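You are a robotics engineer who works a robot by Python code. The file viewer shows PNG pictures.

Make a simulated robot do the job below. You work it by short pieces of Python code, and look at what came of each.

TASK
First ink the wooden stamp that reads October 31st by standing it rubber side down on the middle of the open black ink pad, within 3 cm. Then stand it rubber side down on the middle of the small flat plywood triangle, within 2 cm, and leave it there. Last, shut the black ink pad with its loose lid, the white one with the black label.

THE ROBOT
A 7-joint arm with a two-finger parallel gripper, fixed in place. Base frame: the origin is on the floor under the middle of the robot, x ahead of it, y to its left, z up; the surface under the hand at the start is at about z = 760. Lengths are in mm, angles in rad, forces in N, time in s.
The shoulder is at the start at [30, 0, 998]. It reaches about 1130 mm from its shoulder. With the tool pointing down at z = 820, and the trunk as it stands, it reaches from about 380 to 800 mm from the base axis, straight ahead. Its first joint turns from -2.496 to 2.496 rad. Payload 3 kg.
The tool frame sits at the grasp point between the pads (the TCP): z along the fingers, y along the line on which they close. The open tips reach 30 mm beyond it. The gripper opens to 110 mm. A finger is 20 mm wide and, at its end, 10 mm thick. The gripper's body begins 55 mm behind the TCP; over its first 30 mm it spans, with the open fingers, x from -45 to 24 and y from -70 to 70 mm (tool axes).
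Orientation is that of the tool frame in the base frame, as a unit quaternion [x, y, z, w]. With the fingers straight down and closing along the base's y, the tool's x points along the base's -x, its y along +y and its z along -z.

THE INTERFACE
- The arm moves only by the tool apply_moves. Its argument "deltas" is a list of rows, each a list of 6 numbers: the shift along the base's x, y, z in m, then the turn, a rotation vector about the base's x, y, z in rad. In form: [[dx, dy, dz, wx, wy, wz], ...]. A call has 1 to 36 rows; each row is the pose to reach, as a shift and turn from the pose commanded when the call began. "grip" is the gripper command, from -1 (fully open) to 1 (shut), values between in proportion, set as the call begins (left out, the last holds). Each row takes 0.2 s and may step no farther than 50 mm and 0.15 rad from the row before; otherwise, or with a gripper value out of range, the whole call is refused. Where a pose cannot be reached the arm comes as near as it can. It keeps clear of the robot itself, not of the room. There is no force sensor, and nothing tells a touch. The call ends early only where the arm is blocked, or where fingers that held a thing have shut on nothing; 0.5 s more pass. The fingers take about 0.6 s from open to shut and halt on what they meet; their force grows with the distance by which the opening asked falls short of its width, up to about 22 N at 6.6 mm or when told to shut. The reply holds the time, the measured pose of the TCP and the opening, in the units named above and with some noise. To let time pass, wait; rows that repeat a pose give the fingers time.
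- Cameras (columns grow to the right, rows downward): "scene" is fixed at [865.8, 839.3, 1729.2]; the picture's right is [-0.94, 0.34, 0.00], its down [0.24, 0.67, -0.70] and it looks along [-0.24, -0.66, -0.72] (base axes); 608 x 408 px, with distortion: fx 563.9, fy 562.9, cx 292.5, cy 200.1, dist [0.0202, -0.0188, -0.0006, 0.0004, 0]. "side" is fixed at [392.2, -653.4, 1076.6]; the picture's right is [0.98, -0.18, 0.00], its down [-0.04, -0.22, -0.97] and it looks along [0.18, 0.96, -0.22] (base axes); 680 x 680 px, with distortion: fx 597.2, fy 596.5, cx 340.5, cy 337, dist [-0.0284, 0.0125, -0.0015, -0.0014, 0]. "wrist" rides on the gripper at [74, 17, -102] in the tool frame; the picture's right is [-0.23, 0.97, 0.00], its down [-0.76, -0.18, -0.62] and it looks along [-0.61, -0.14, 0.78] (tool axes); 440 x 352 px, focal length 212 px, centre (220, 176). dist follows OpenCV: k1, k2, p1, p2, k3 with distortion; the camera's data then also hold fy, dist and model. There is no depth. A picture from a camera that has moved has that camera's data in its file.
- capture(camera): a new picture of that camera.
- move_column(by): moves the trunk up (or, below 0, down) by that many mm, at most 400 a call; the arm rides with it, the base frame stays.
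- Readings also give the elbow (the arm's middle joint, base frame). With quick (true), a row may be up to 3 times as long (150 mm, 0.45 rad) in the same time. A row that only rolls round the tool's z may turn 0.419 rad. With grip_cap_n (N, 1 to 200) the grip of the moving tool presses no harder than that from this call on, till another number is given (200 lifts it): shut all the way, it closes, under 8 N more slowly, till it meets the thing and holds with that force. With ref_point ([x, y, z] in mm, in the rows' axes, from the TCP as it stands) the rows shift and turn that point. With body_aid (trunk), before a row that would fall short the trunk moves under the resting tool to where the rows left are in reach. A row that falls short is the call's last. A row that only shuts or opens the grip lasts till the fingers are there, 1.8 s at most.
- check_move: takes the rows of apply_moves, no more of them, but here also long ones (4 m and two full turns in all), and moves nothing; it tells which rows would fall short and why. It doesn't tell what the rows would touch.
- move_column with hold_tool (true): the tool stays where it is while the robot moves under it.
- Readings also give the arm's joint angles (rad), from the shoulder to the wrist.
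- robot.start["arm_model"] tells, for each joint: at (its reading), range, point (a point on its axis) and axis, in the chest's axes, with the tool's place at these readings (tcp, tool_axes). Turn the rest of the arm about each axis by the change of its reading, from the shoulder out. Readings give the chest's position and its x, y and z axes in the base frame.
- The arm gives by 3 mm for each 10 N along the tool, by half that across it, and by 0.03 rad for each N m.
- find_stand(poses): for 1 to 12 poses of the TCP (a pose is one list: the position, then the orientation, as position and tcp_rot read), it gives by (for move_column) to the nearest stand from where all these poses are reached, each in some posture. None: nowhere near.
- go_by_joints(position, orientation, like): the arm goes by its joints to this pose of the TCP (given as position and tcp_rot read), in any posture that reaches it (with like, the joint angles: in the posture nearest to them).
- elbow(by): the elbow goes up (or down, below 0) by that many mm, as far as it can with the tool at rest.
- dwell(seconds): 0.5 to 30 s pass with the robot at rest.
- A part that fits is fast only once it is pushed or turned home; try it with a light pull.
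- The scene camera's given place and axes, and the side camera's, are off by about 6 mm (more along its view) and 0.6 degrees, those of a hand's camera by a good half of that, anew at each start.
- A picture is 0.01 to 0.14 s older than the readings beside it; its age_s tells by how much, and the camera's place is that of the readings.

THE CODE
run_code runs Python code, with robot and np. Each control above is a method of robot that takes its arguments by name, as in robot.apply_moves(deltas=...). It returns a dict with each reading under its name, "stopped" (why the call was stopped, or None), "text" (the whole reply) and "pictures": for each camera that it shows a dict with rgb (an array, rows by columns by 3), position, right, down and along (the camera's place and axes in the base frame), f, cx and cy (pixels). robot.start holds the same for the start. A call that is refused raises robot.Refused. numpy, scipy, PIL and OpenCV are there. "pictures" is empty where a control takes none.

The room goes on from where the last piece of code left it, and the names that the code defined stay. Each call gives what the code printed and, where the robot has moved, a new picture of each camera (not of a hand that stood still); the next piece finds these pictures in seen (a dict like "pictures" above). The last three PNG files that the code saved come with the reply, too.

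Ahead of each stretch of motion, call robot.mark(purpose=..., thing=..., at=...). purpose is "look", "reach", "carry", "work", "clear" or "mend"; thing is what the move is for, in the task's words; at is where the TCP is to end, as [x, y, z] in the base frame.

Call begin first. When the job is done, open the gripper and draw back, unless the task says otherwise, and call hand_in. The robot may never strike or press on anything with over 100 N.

Request:
begin()

```text
The code runs in /workdir/runs/start0.
time_s: 0.0
position: [591.4, -45.1, 1050.4]
tcp_rot: [0.0, 1.0, -0.001, 0.0]
width: 109.8
joint angles: [-0.068, 0.208, 0.145, 0.36, -0.267, 0.36, 0.024]
elbow: [401.2, -49.6, 1432.9]
trunk travel left (down, up): [-377.0, 113.0]
chest position: [0.7, 1.2, 1081.4]
chest axes: [[1.0, -0.0002, -0.0006], [0.0002, 1.0, 0.0], [0.0006, 0.0, 1.0]]
at 0 s; pictures: scene, wrist, side
```

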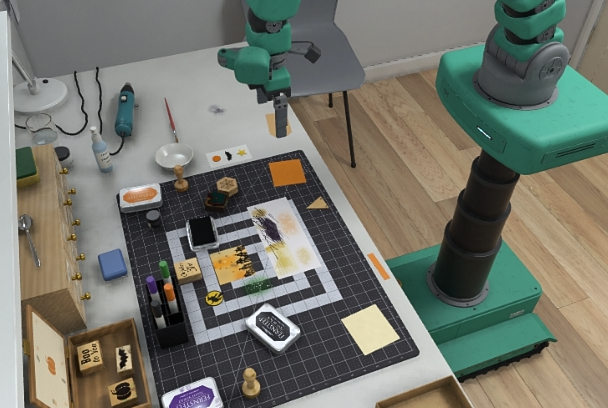

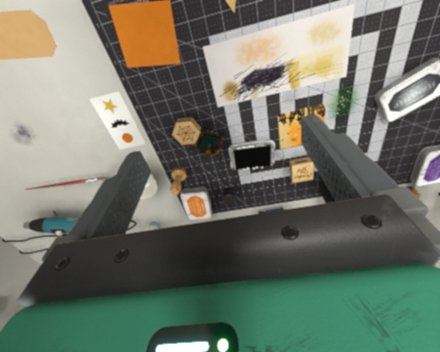

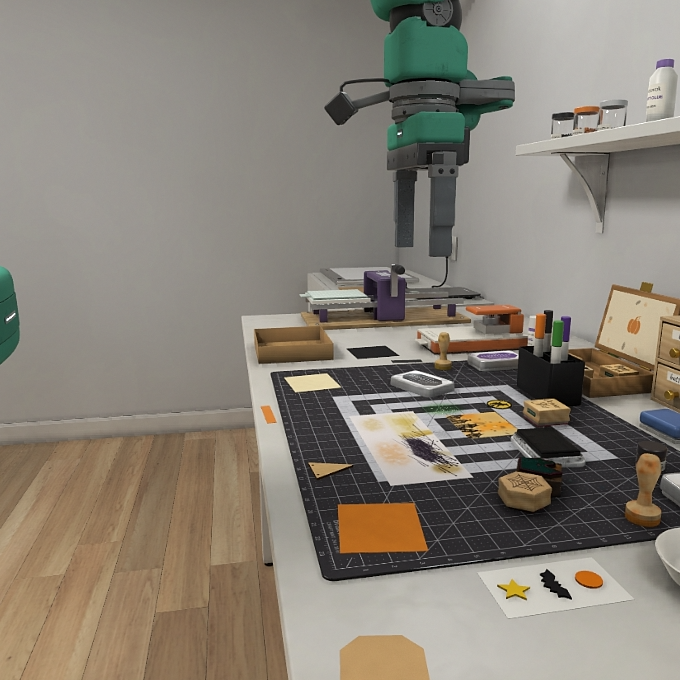

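```python
from PIL import Image
import cv2, json
S=robot.start
print({k:v for k,v in S.items() if k!='pictures'})
for k,p in S['pictures'].items():
    print(k,{a:b for a,b in p.items() if a!='rgb'})
def crop(p,box,s,name):
    im=Image.fromarray(p['rgb'] if isinstance(p,dict) else p).crop(box)
    im=im.resize((im.width*s,im.height*s),Image.BICUBIC); im.save(name)
P=S['pictures']
crop(P['scene'],(130,150,350,370),5,'a.png')
crop(P['side'],(290,340,640,540),4,'b.png')
crop(P['wrist'],(150,0,440,220),4,'c.png')
```

```text
{'stopped': None, 'text': 'time_s: 0.0\nposition: [591.4, -45.1, 1050.4]\ntcp_rot: [0.0, 1.0, -0.001, 0.0]\nwidth: 109.8\njoint angles: [-0.068, 0.208, 0.145, 0.36, -0.267, 0.36, 0.024]\nelbow: [401.2, -49.6, 1432.9]\ntrunk travel left (down, up): [-377.0, 113.0]\nchest position: [0.7, 1.2, 1081.4]\nchest axes: [[1.0, -0.0002, -0.0006], [0.0002, 1.0, 0.0], [0.0006, 0.0, 1.0]]', 'time_s': 0.0, 'position': [591.4, -45.1, 1050.4], 'tcp_rot': [0.0, 1.0, -0.001, 0.0], 'width': 109.8, 'joint angles': [-0.068, 0.208, 0.145, 0.36, -0.267, 0.36, 0.024], 'elbow': [401.2, -49.6, 1432.9], 'trunk travel left (down, up)': [-377.0, 113.0], 'chest position': [0.7, 1.2, 1081.4], 'chest axes': [[1.0, -0.0002, -0.0006], [0.0002, 1.0, 0.0], [0.0006, 0.0, 1.0]], 'arm_model': {'at': [-0.06842, 0.20804, 0.14556, 0.35867, -0.26756, 0.35919, 0.02461], 'range': [[-2.46091, 2.46091], [-0.41888, 0.64577], [-0.62832, 0.62832], [-0.29671, 0.64577], [-2.86234, 2.86234], [-0.68068, 0.68068], [-3.00197, 3.00197]], 'point': [[29.4, 0.0, -83.5], [73.1, 3.0, 137.8], [157.2, -1.7, 254.0], [398.9, -50.6, 351.8], [462.3, -49.1, 317.7], [590.6, -45.9, 166.3], [590.6, -45.9, 106.3]], 'axis': [[0.0006, 0.0, -1.0], [-0.2053, 2.993, -0.0002], [1.6198, 0.1111, -1.1678], [0.4065, 3.8687, 0.9318],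 [0.8807, 0.0215, -0.4733], [-0.073, 2.9991, 0.0002], [0.0004, 0.0001, -1.0]], 'slides': [False, False, False, False, False, False, False], 'tcp': [590.7, -45.9, -28.7], 'tool_axes': [[-1.0, 0.0002, -0.0004], [0.0002, 1.0, 0.0001], [0.0004, 0.0001, -1.0]]}}
scene {'position': array([ 865.8,  839.3, 1729.2]), 'right': array([-0.9401,  0.341 ,  0.    ]), 'down': array([ 0.2444,  0.6736, -0.6975]), 'along': array([-0.2378, -0.6557, -0.7166]), 'f': 563.9, 'cx': 292.5, 'cy': 200.1, 'fy': 562.9, 'dist': array([ 0.0202, -0.0188, -0.0006,  0.0004,  0.    ]), 'model': 'radial', 'age_s': 0.031}
wrist {'position': array([ 518.2,  -28.7, 1153.9]), 'right': array([ 2.270e-01,  9.738e-01, -3.000e-04]), 'down': array([ 0.7625, -0.1776,  0.6222]), 'along': array([ 0.6059, -0.1415, -0.7829]), 'f': 211.8, 'cx': 220.0, 'cy': 176.0, 'age_s': 0.017}
side {'position': array([ 392.2, -653.4, 1076.6]), 'right': array([ 0.9835, -0.1811,  0.    ]), 'down': array([-0.0403, -0.2189, -0.9749]), 'along': array([ 0.1765,  0.9588, -0.2226]), 'f': 597.2, 'cx': 340.5, 'cy': 337.0, 'fy': 596.5, 'dist': array([-0.0284,  0.0125, -0.0015, -0.0014,  0.    ]), 'model': 'radial', 'age_s': 0.03}
at 0 s; pictures: a.png, b.png, c.png
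```

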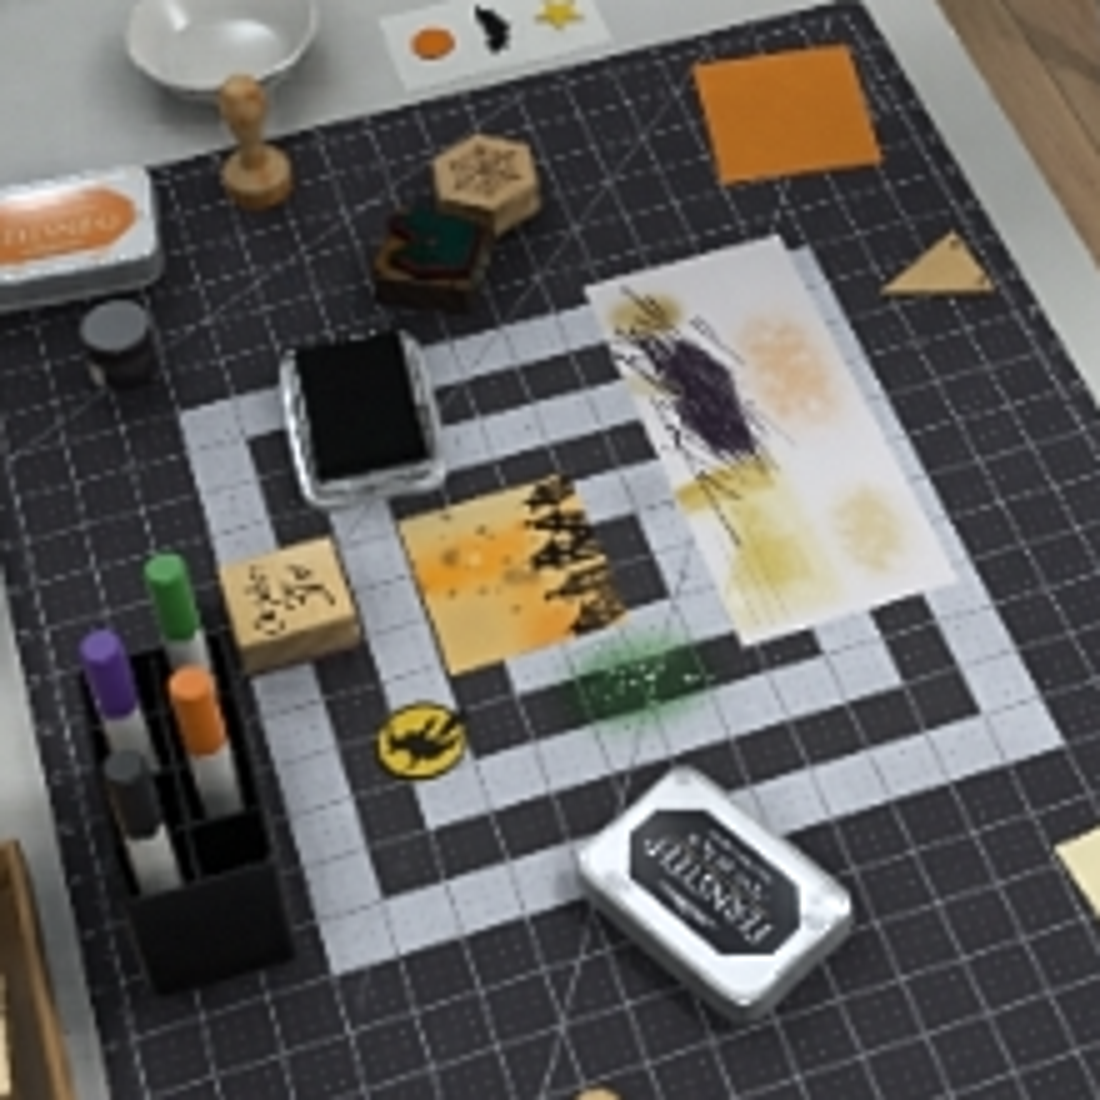

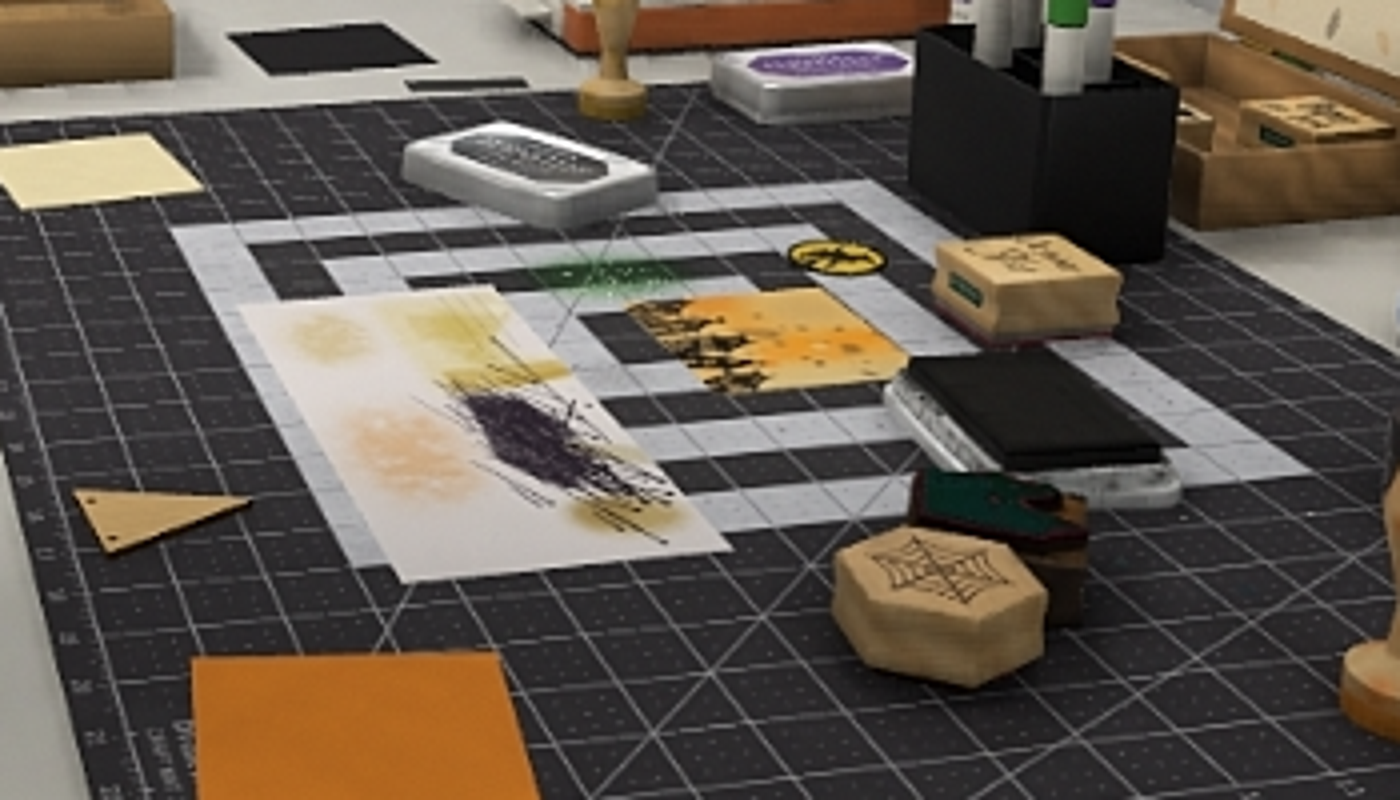

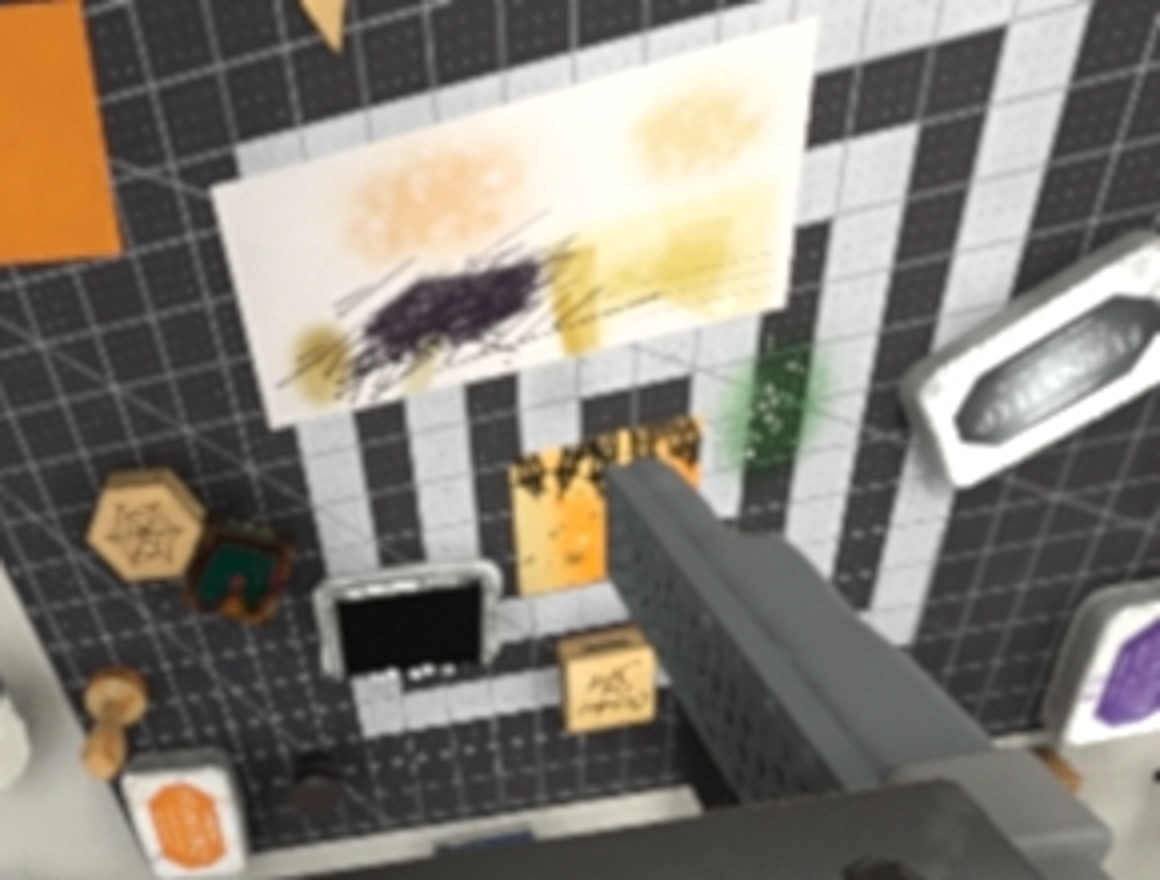

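```python
def avg(cam,n=8):
    ps=[robot.capture(camera=cam)['pictures'][cam] for _ in range(n)]
    p=dict(ps[-1]); p['rgb']=np.mean([q['rgb'].astype(float) for q in ps],0).round().astype(np.uint8)
    for k in ['position','right','down','along']:
        p[k]=np.mean([q[k] for q in ps],0)
    return p
A0={c:avg(c) for c in ['scene','side','wrist']}
def Kd(p):
    K=np.array([[p['f'],0,p['cx']],[0,p.get('fy',p['f']),p['cy']],[0,0,1.]])
    return K,np.array(p.get('dist',np.zeros(5)),float)
def Rm(p):
    R=np.array([p['right'],p['down'],p['along']],float); u,s,v=np.linalg.svd(R); return u@v
def ray(p,uv):
    K,d=Kd(p); x=cv2.undistortPoints(np.array([[uv]],float),K,d)[0,0]
    r=Rm(p).T@np.array([x[0],x[1],1]); return r/np.linalg.norm(r)
def onz(p,uv,z):
    r=ray(p,uv); o=np.array(p['position']); return o+r*(z-o[2])/r[2]
def proj(p,X):
    K,d=Kd(p); X=np.atleast_2d(np.array(X,float)); Y=(X-p['position'])@Rm(p).T
    return cv2.projectPoints(Y,np.zeros(3),np.zeros(3),K,d)[0][:,0]
def tri(obs):
    A=np.zeros((3,3));b=np.zeros(3)
    for p,uv in obs:
        r=ray(p,uv);M=np.eye(3)-np.outer(r,r);A+=M;b+=M@p['position']
    X=np.linalg.solve(A,b)
    return X,[np.round(proj(p,X)[0]-uv,1) for p,uv in obs]
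from PIL import ImageDraw
def zoom(p,box,s,name=None,pts=None,gamma=1.0,step=10,lines=None):
    rgb=p['rgb']
    if gamma!=1: rgb=(255*(rgb/255.)**gamma).astype(np.uint8)
    im=Image.fromarray(rgb).crop(box); im=im.resize((im.width*s,im.height*s),Image.BICUBIC)
    d=ImageDraw.Draw(im)
    for u in range((box[0]//step+1)*step,box[2],step):
        x=(u-box[0]+.5)*s; d.line([x,0,x,8],fill='red'); d.text((x-8,10),str(u),fill='red')
    for v in range((box[1]//step+1)*step,box[3],step):
        y=(v-box[1]+.5)*s; d.line([0,y,8,y],fill='red'); d.text((10,y-5),str(v),fill='red')
    if pts is not None:
        for u,v in pts:
            x=(u-box[0]+.5)*s;y=(v-box[1]+.5)*s; d.ellipse([x-2,y-2,x+2,y+2],fill='cyan')
    if lines is not None:
        for L in lines:
            d.line([((u-box[0]+.5)*s,(v-box[1]+.5)*s) for u,v in L],fill='cyan')
    if name: im.save(name)
    return im
zoom(A0['scene'],(165,205,245,295),12,'a.png',gamma=.7)
zoom(A0['side'],(495,390,605,480),12,'b.png',gamma=.7)
im=Image.fromarray(A0['scene']['rgb']).crop((165,248,210,293)).resize((720,720),Image.LANCZOS).rotate(-105,Image.BICUBIC); im.save('c.png')
```

```text
at 0 s; pictures: a.png, b.png, c.png
```

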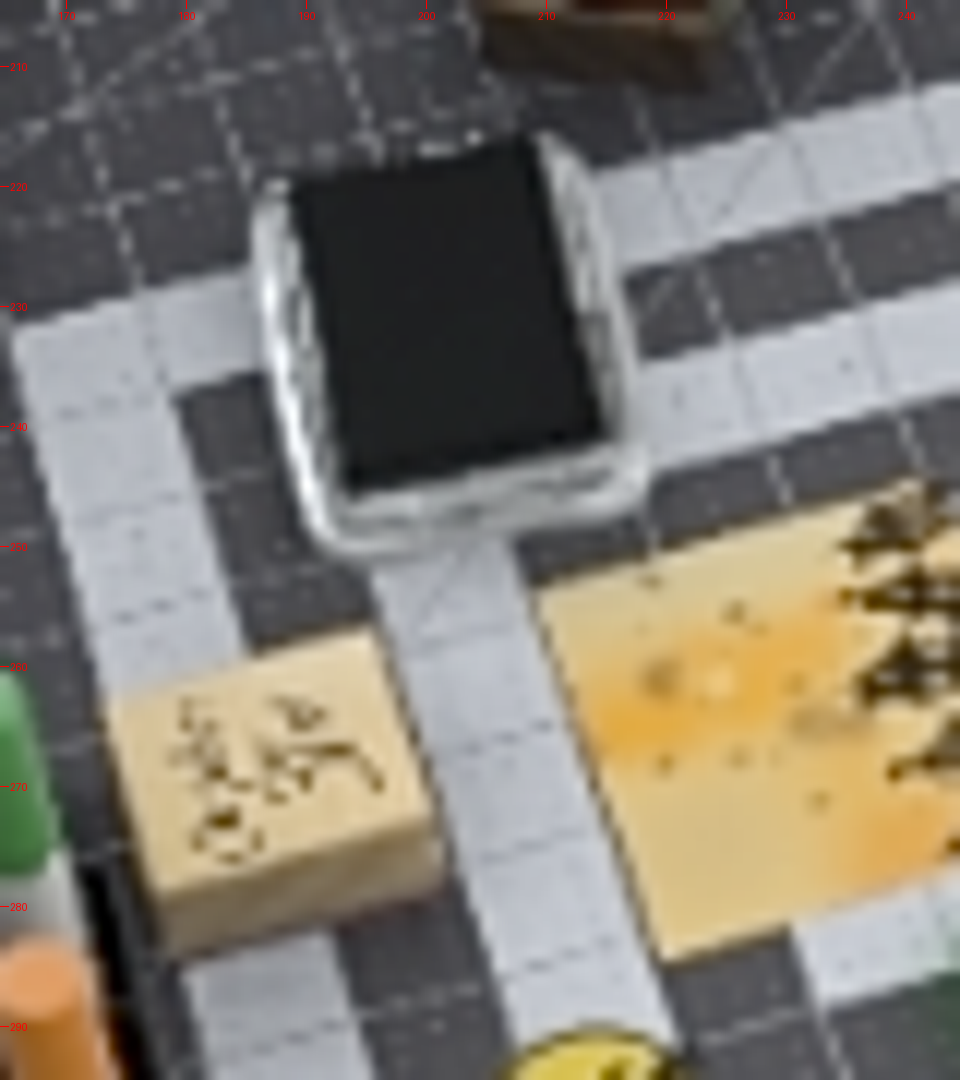

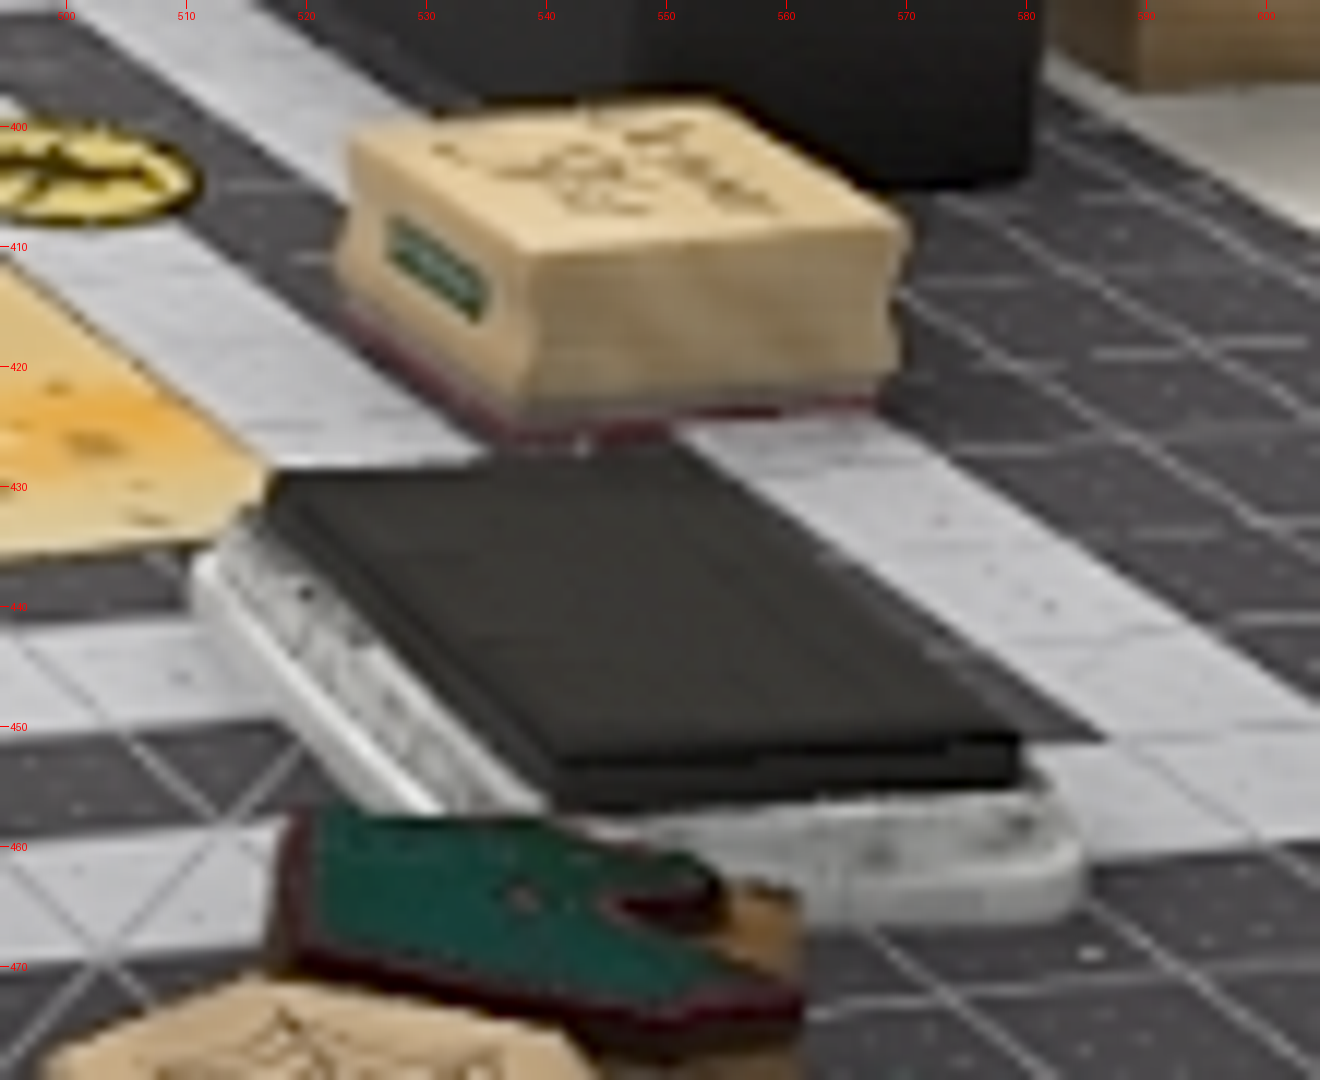

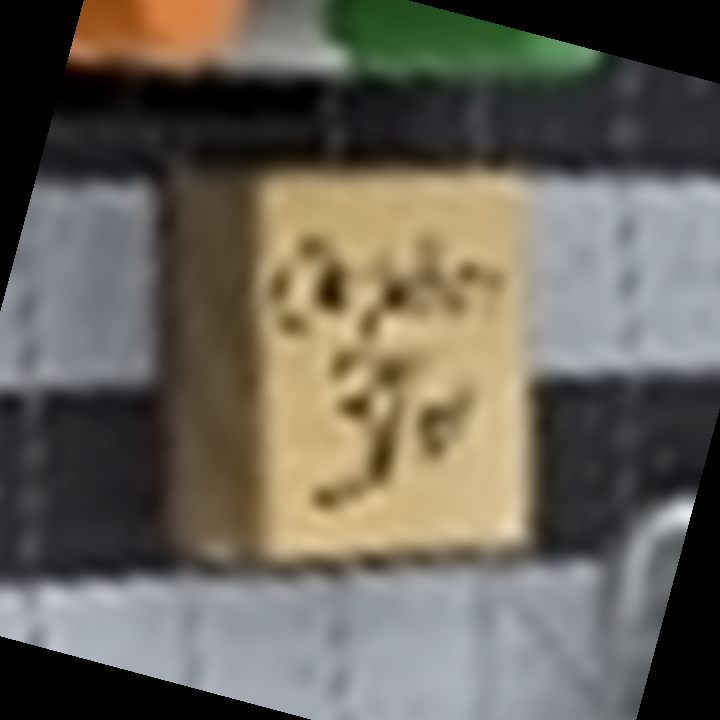

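```python
def ortho(p,z,xr=(330,830),yr=(-330,330),s=2.):
    xs=np.arange(xr[1],xr[0],-1/s); ys=np.arange(yr[1],yr[0],-1/s)
    X,Y=np.meshgrid(xs,ys,indexing='ij')
    uv=proj(p,np.c_[X.ravel(),Y.ravel(),np.full(X.size,z)]).reshape(X.shape+(2,)).astype(np.float32)
    return cv2.remap(p['rgb'],uv[...,0],uv[...,1],cv2.INTER_CUBIC)
def orthoimg(p,z,xr,yr,s,name=None,step=50,lines=None,gamma=1):
    a=ortho(p,z,xr,yr,s)
    if gamma!=1: a=(255*(a/255.)**gamma).astype(np.uint8)
    im=Image.fromarray(a); d=ImageDraw.Draw(im)
    for x in range(int(xr[0]//step+1)*step,int(xr[1]),step):
        v=(xr[1]-x)*s; d.line([0,v,10,v],fill='red'); d.text((12,v-5),str(x),fill='red')
    for y in range(int(yr[0]//step+1)*step,int(yr[1]),step):
        u=(yr[1]-y)*s; d.line([u,0,u,10],fill='red'); d.text((u-8,12),str(y),fill='red')
    if lines is not None:
        for L in lines: d.line([((yr[1]-q[1])*s,(xr[1]-q[0])*s) for q in L],fill='cyan')
    if name: im.save(name)
    return im
for c,n in zip(['scene','side','wrist'],'abc'):
    orthoimg(A0[c],760,(330,880),(-330,380),1.8,n+'.png')
```

```text
at 0 s; pictures: a.png, b.png, c.png
```

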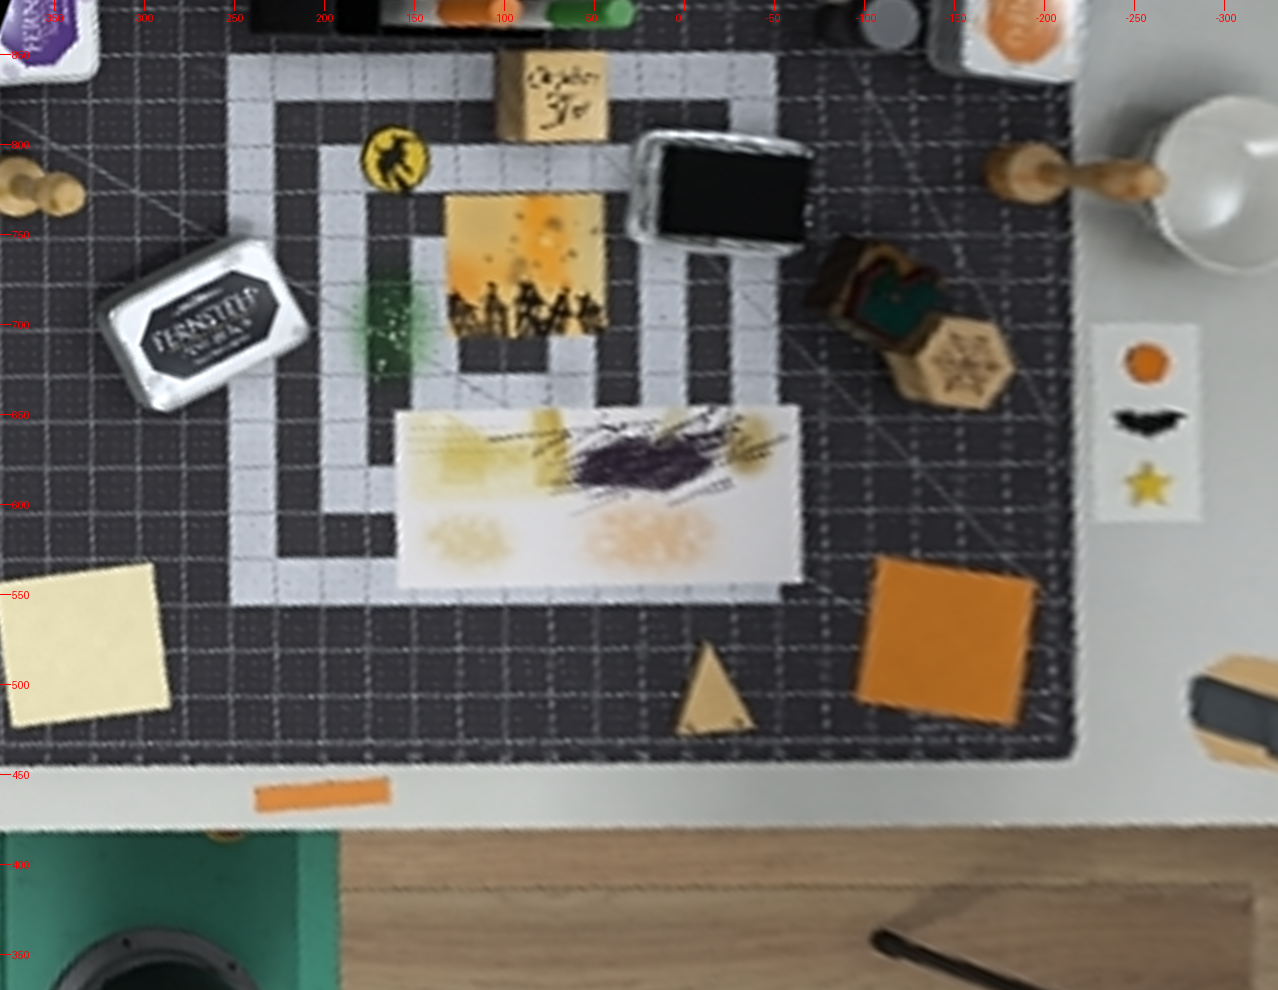

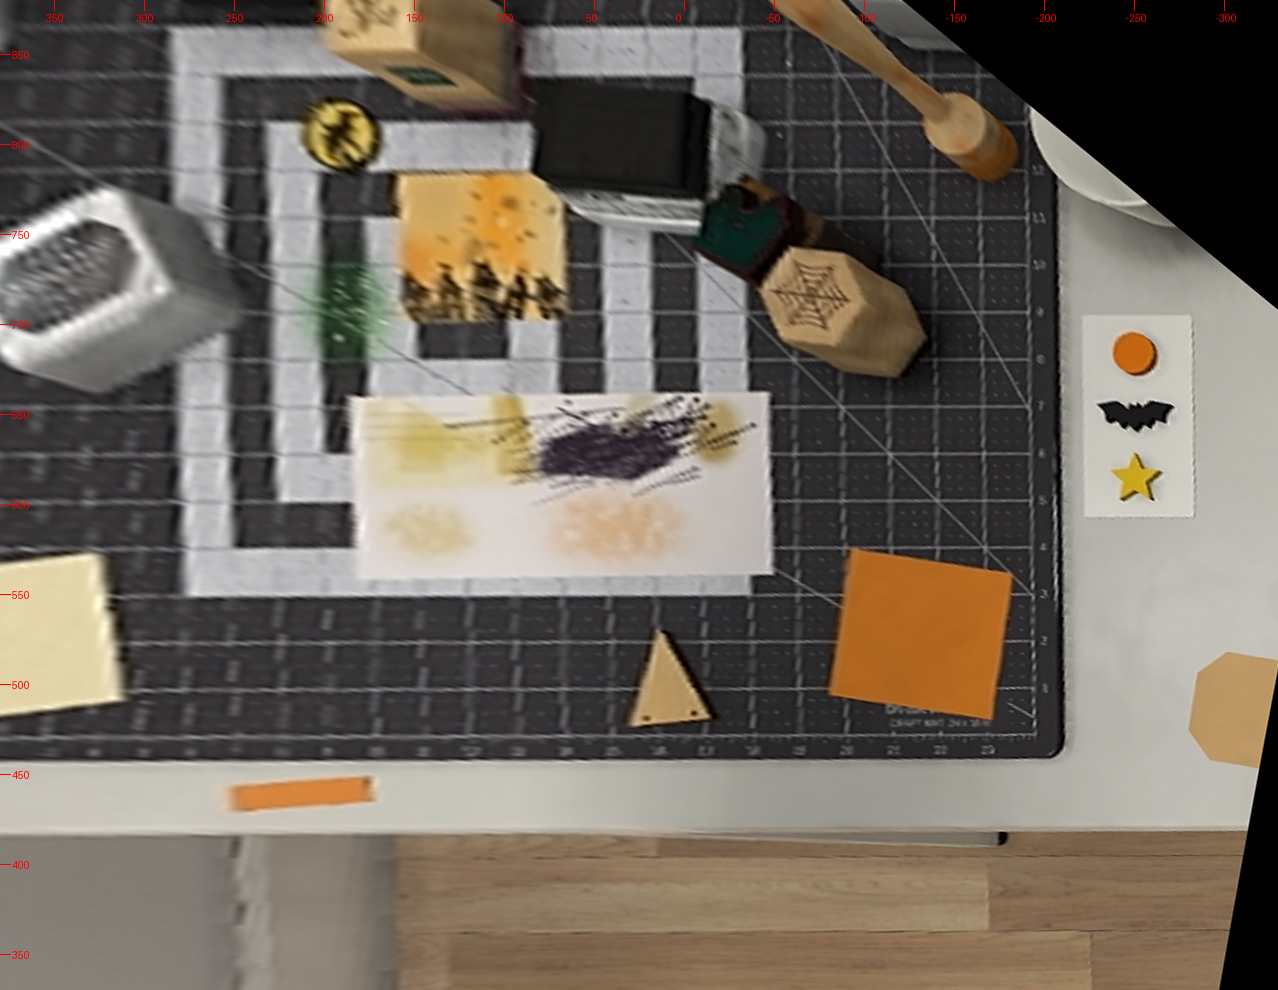

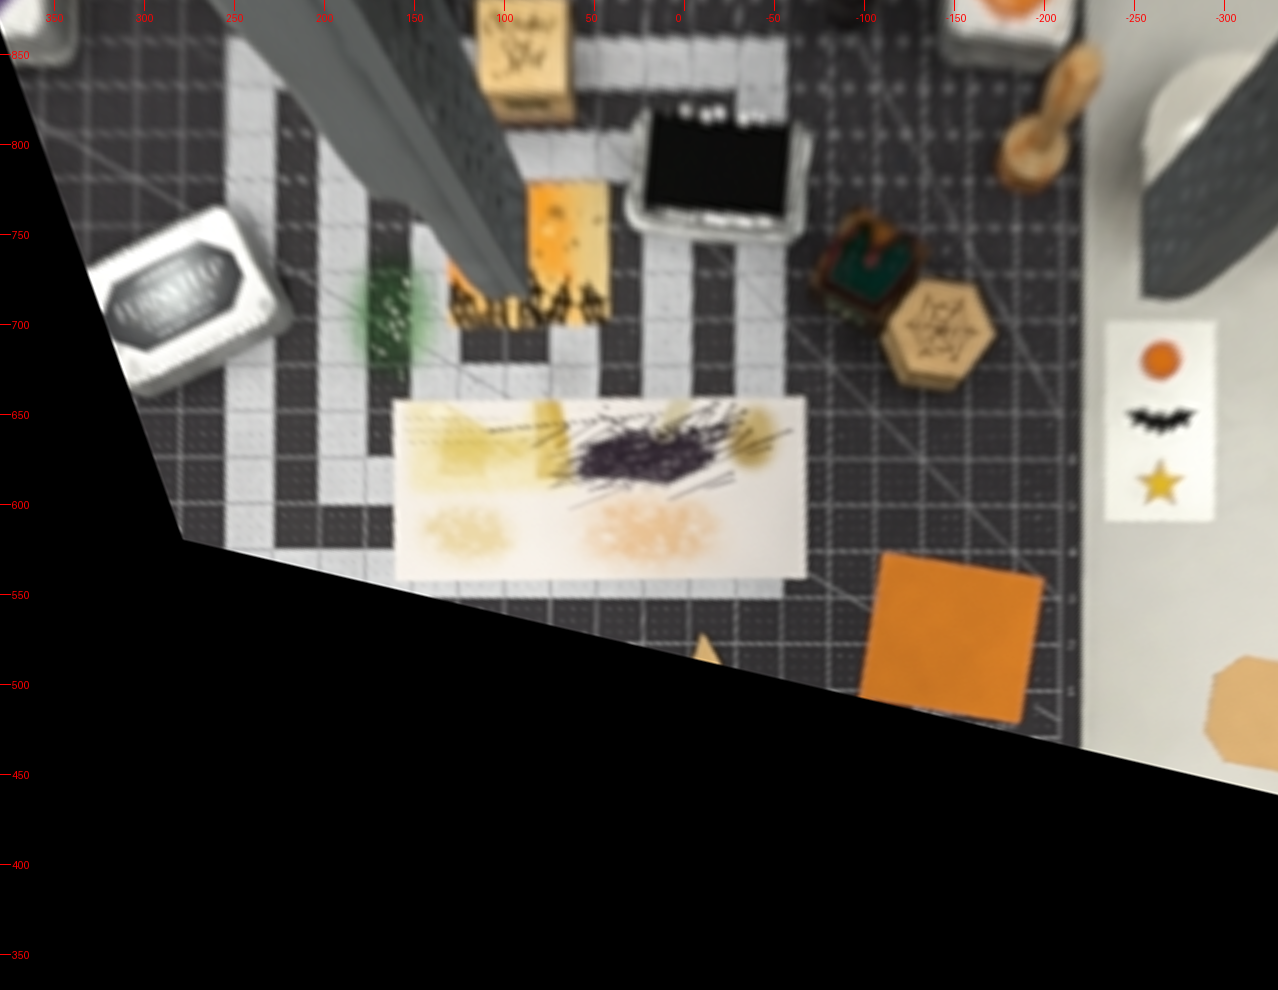

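```python
from scipy.optimize import least_squares
from scipy.spatial.transform import Rotation as Ro
from scipy.ndimage import gaussian_filter
G=25.4
def synth(a,b):
    r=np.maximum(abs(a),abs(b))/G
    white=(r<6)&(np.floor(r)%2==1)
    line=(abs(a/G-np.round(a/G))*G<0.55)|(abs(b/G-np.round(b/G))*G<0.55)
    return np.where(white,np.where(line,130,190),np.where(line,150,55)).astype(np.float32)
def withpose(p,v):
    q=dict(p); R=Ro.from_rotvec(v[:3]).as_matrix(); q['right'],q['down'],q['along']=R; q['position']=np.array(v[3:6]); return q
def posev(p): return np.r_[Ro.from_matrix(Rm(p)).as_rotvec(),p['position']]
def pnp(p,X,uv,v0):
    r=least_squares(lambda v:(proj(withpose(p,v),X)-uv).ravel(),v0,loss='cauchy',f_scale=.4,x_scale=[.002]*3+[1]*3)
    return r.x,r.fun.reshape(-1,2)
def match(q,rad=5,thr=.7):
    g=cv2.cvtColor(q['rgb'],cv2.COLOR_RGB2GRAY).astype(np.float32);H,W=g.shape
    Xs=[];U=[];h=11
    for i in range(-9,10):
        for j in range(-12,13):
            c=np.array([i*G,j*G,0])
            if (c-q['position'])@q['along']<30: continue
            uv=proj(q,c)[0]
            if not(5<uv[0]<W-5 and 5<uv[1]<H-5): continue
            t=np.arange(-h-rad,h+rad+.01,.5);a,b=np.meshgrid(t+c[0],t+c[1],indexing='ij')
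            m=proj(q,np.c_[a.ravel(),b.ravel(),np.zeros(a.size)]).reshape(a.shape+(2,)).astype(np.float32)
            if m.min()<0 or m[...,0].max()>W-1 or m[...,1].max()>H-1: continue
            im=cv2.remap(g,m[...,0],m[...,1],cv2.INTER_CUBIC)
            J=np.array([proj(q,c+[1,0,0])[0]-uv,proj(q,c+[0,1,0])[0]-uv]).T
            sg=np.linalg.norm(np.linalg.inv(J),axis=1)*.75*2
            T=gaussian_filter(synth(a,b),sg)[2*rad:-2*rad,2*rad:-2*rad]
            r=cv2.matchTemplate(im,np.ascontiguousarray(T),cv2.TM_CCOEFF_NORMED)
            k=np.unravel_index(r.argmax(),r.shape)
            if r[k]<thr or min(k)==0 or max(k)==r.shape[0]-1: continue
            da=.5*(r[k[0]-1,k[1]]-r[k[0]+1,k[1]])/(r[k[0]-1,k[1]]-2*r[k]+r[k[0]+1,k[1]])
            db=.5*(r[k[0],k[1]-1]-r[k[0],k[1]+1])/(r[k[0],k[1]-1]-2*r[k]+r[k[0],k[1]+1])
            Xs.append(c);U.append(proj(q,c+[(k[0]+da)*.5-rad,(k[1]+db)*.5-rad,0])[0])
    return np.array(Xs),np.array(U)
def register(p,v,rads=(7,4,3)):
    for rad in rads:
        X,U=match(withpose(p,v),rad); v,res=pnp(p,X,U,v)
    e=np.linalg.norm(res,axis=1); ok=e<1
    print('n',len(X),'in',ok.sum(),'rms',np.sqrt((e[ok]**2).mean()).round(2))
    q=withpose(p,v); q['X']=X[ok]; q['U']=U[ok]; q['raw']=p
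    return q
def o2px(p,u,v): return proj(p,[880-v/1.8,380-u/1.8,760])[0]
man={'scene':[((6,6),(228,55)),((6,-6),(777,54)),((-6,6),(231,604)),((-6,-6),(780,600))],
'side':[((6,6),(170,28)),((6,-6),(742,27)),((-6,6),(184,596)),((-6,-6),(751,595))],
'wrist':[((6,6),(226,38)),((6,-6),(787,37)),((-5,5),(274,548)),((-6,-6),(784,597))]}
M={}
for c in man:
    p=A0[c]; X=np.array([[a*G,b*G,0] for (a,b),_ in man[c]]); U=np.array([o2px(p,*w) for _,w in man[c]])
    v0=posev(p); v0[3:]-=[698,100,763]
    v,res=pnp(p,X,U,v0); M[c]=register(p,v)
    Rbm=Rm(p).T@Rm(M[c]); print(c,'mat rot deg',np.degrees(Ro.from_matrix(Rbm).as_rotvec()).round(2),'mat origin',(p['position']-Rbm@M[c]['position']).round(1),'by translation only',(p['position']-M[c]['position']).round(1))
```

```text
n 232 in 232 rms 0.19
scene mat rot deg [0.19 0.15 0.21] mat origin [698.  102.2 762. ] by translation only [697.9  99.5 764.1]
n 200 in 197 rms 0.23
side mat rot deg [ 0.16 -0.4   0.21] mat origin [698.  102.3 768.6] by translation only [698.5 100.3 764.3]
n 136 in 134 rms 0.4
wrist mat rot deg [-0.   -0.01 -0.17] mat origin [700.5  97.8 765.5] by translation only [700.1  98.4 765.5]
at 0 s; pictures: none, as the robot has not moved
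```

```python
O=np.array([699,99.,764.5])
def W(q):
    r=dict(q); r['position']=q['position']+O; return r
sc,sd,w0=W(M['scene']),W(M['side']),W(M['wrist'])
def zp(box,s,x,y): return np.array([x/s-.5+box[0],y/s-.5+box[1]])
bs=(165,205);bd=(495,390)
print('stamp top')
for a,b in [((105,700),(905,218)),((372,626),(527,252)),((433,812),(347,132)),((157,893),(718,98))]:
    print(tri([(sc,zp(bs,12,*a)),(sd,zp(bd,12,*b))]))
print('pad top')
for a,b in [((288,178),(1020,733)),((533,137),(555,765)),((603,415),(272,472)),((345,470),(685,445))]:
    print(tri([(sc,zp(bs,12,*a)),(sd,zp(bd,12,*b))]))
zoom(sc,(235,295,310,362),14,'a.png')
zoom(sd,(380,360,465,405),14,'b.png')
zoom(sd,(370,130,480,270),8,'c.png',gamma=.7)
```

```text
stamp top
(array([852.49535575,  60.78010294, 789.36860884]), [array([-0.1, -0. ]), array([-0.1,  0. ])])
(array([804.55111112,  60.66381585, 788.98179992]), [array([0.1, 0. ]), array([ 0.1, -0. ])])
(array([804.28931311, 104.27463912, 788.78079319]), [array([-0., -0.]), array([-0.,  0.])])
(array([853.18280181, 104.72958338, 789.27810389]), [array([-0.3, -0.1]), array([-0.5,  0.1])])
pad top
(array([794.11385443, -57.81811126, 781.23693809]), [array([-0.1, -0. ]), array([-0.1,  0. ])])
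(array([747.15751731, -52.63264368, 780.08141786]), [array([0.2, 0.1]), array([ 0.5, -0.1])])
(array([753.00062135,  20.88135626, 781.75250464]), [array([-0., -0.]), array([-0.,  0.])])
(array([800.46625599,  17.67238233, 782.16519358]), [array([-0., -0.]), array([-0.,  0.])])
at 0 s; pictures: a.png, b.png, c.png
```

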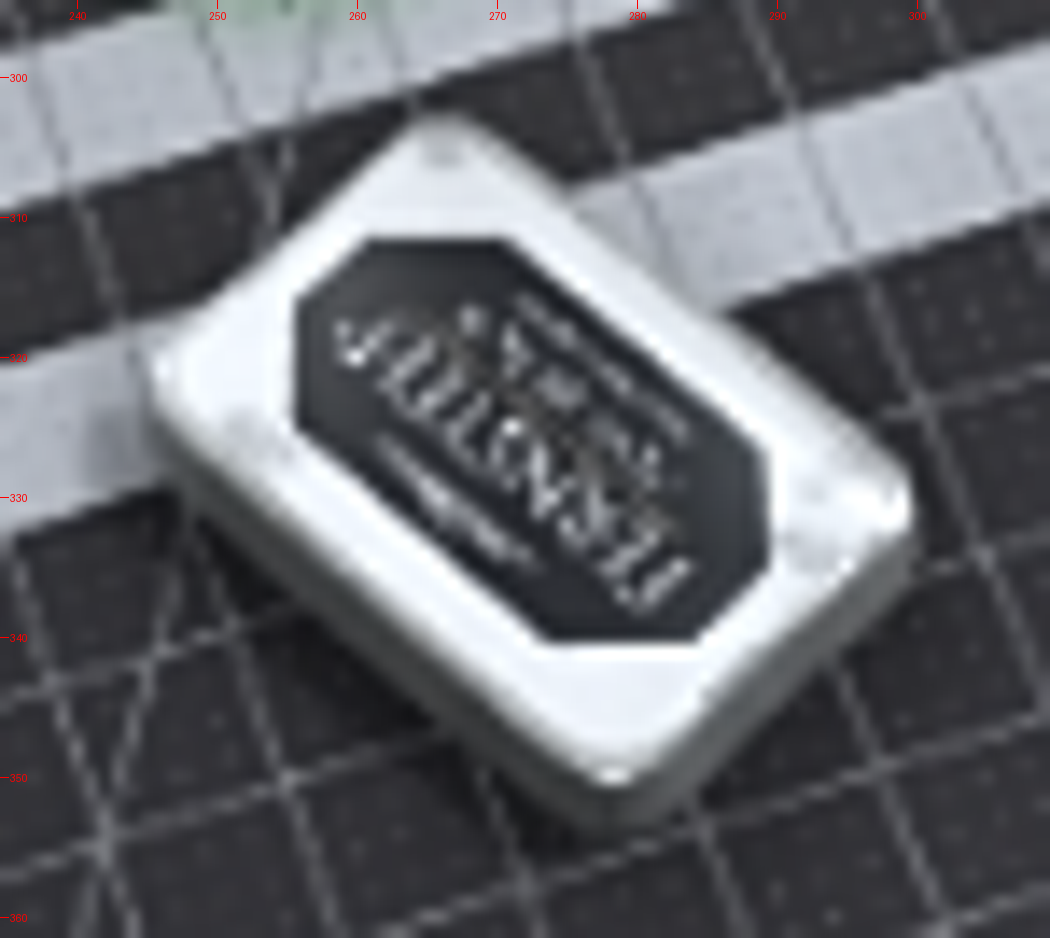

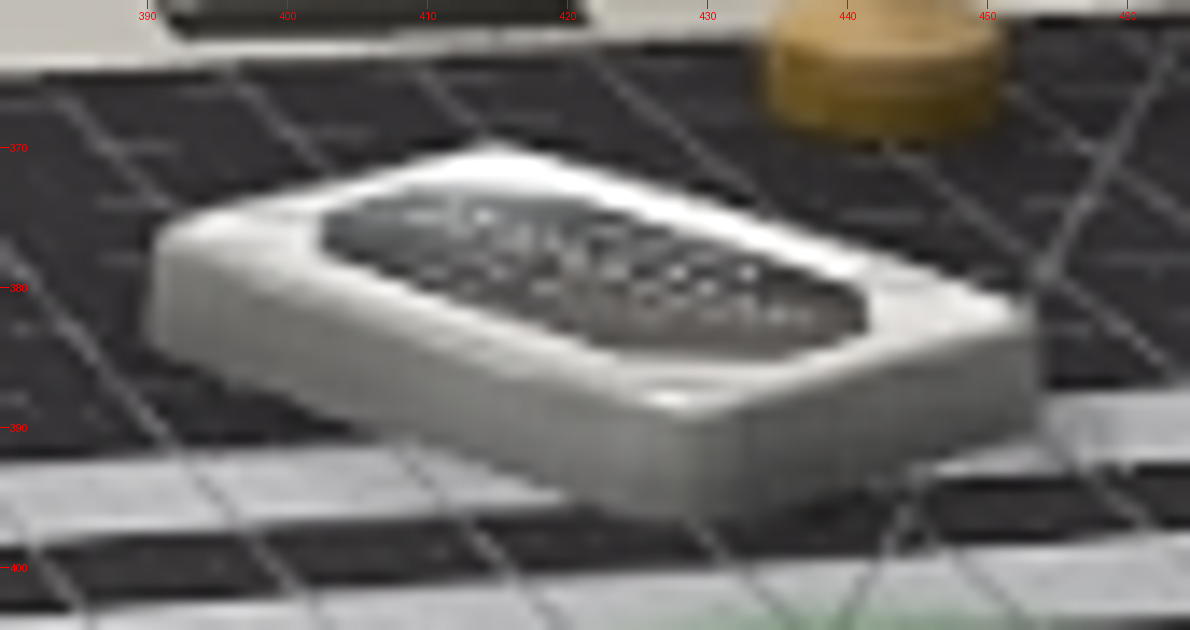

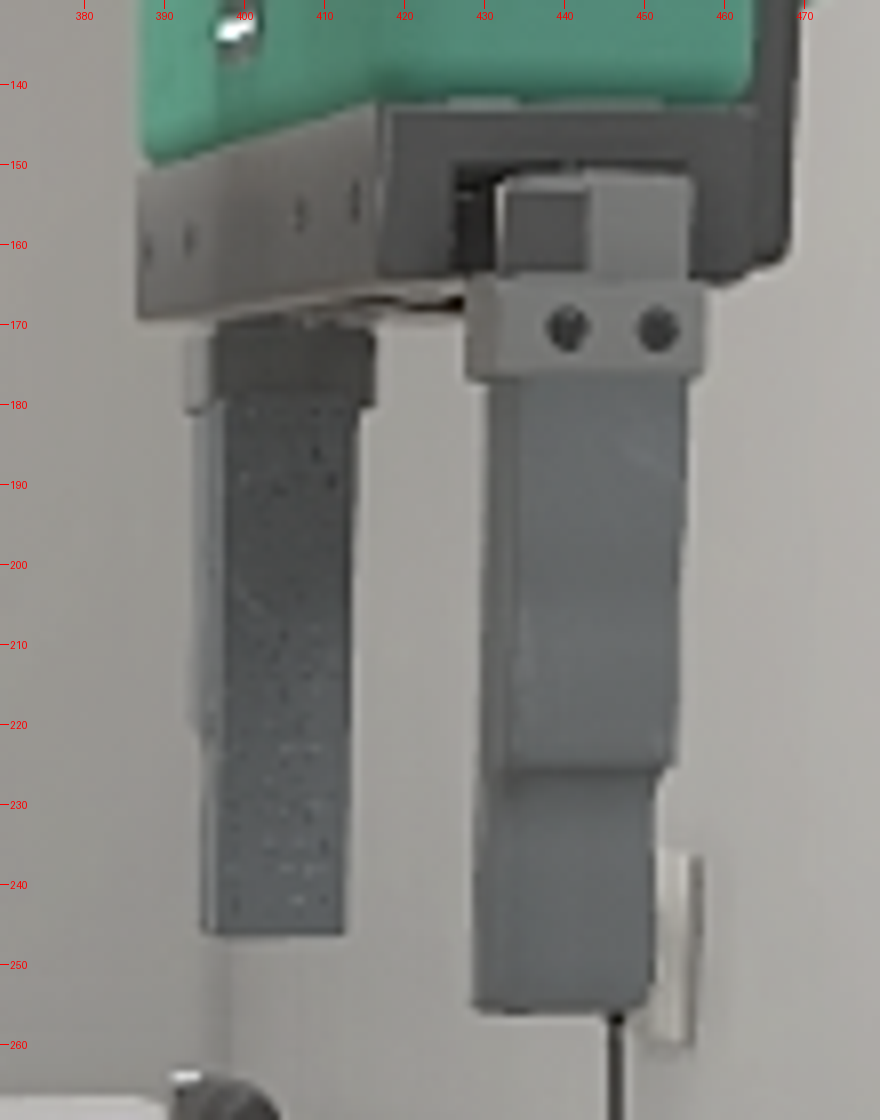

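```python
def state(n=10):
    rs=[robot.capture(camera='wrist') for _ in range(n)]
    return rs
r=robot.capture(camera='wrist'); print({k:v for k,v in r.items() if k!='pictures'})
def boxlines(c,R,lo,hi):
    P=np.array([[x,y,z] for x in (lo[0],hi[0]) for y in (lo[1],hi[1]) for z in (lo[2],hi[2])])@R.T+c
    E=[(0,1),(2,3),(4,5),(6,7),(0,2),(1,3),(4,6),(5,7),(0,4),(1,5),(2,6),(3,7)]
    return [P[list(e)] for e in E]
def fingers(pos,q,w):
    R=Ro.from_quat(q).as_matrix()
    return boxlines(np.array(pos),R,(-10,w/2,-40),(10,w/2+10,30))+boxlines(np.array(pos),R,(-10,-w/2-10,-40),(10,-w/2,30))
F=fingers(S['position'],S['tcp_rot'],S['width'])
zoom(sd,(370,160,480,270),8,'a.png',gamma=.7,lines=[proj(sd,L) for L in F])
zoom(sc,(240,70,310,150),12,'b.png',gamma=.7,lines=[proj(sc,L) for L in F])
zoom(w0,(60,90,380,260),4,'c.png',gamma=.7,step=20,lines=[proj(w0,L) for L in F])
lab=[(367,238),(507,238),(768,455),(770,568),(693,643),(547,643),(295,425),(295,305)]
for z in (779,781,783):
    Q=np.array([onz(sc,zp((235,295),14,*a),z) for a in lab]); print(z,Q.mean(0))
print(Q.round(1))
print(tri([(sc,np.mean([zp((235,295),14,*a) for a in lab],0)),(sd,zp((380,360),14,590,272))]))
```

```text
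{'stopped': None, 'text': 'taken', 'taken': ''}
779 [704.06576822 270.9851953  779.        ]
781 [704.40825502 272.17990996 781.        ]
783 [704.75074182 273.37462462 783.        ]
[[715.7 235.1 783. ]
 [697.3 241.9 783. ]
 [674.8 287.5 783. ]
 [680.5 304.1 783. ]
 [694.2 311.3 783. ]
 [712.6 304.5 783. ]
 [734.3 260.5 783. ]
 [728.5 242.1 783. ]]
(array([704.07288967, 270.76883367, 778.00334982]), [array([-0.2,  0. ]), array([-0.2, -0. ])])
at 0 s; pictures: a.png, b.png, c.png
```

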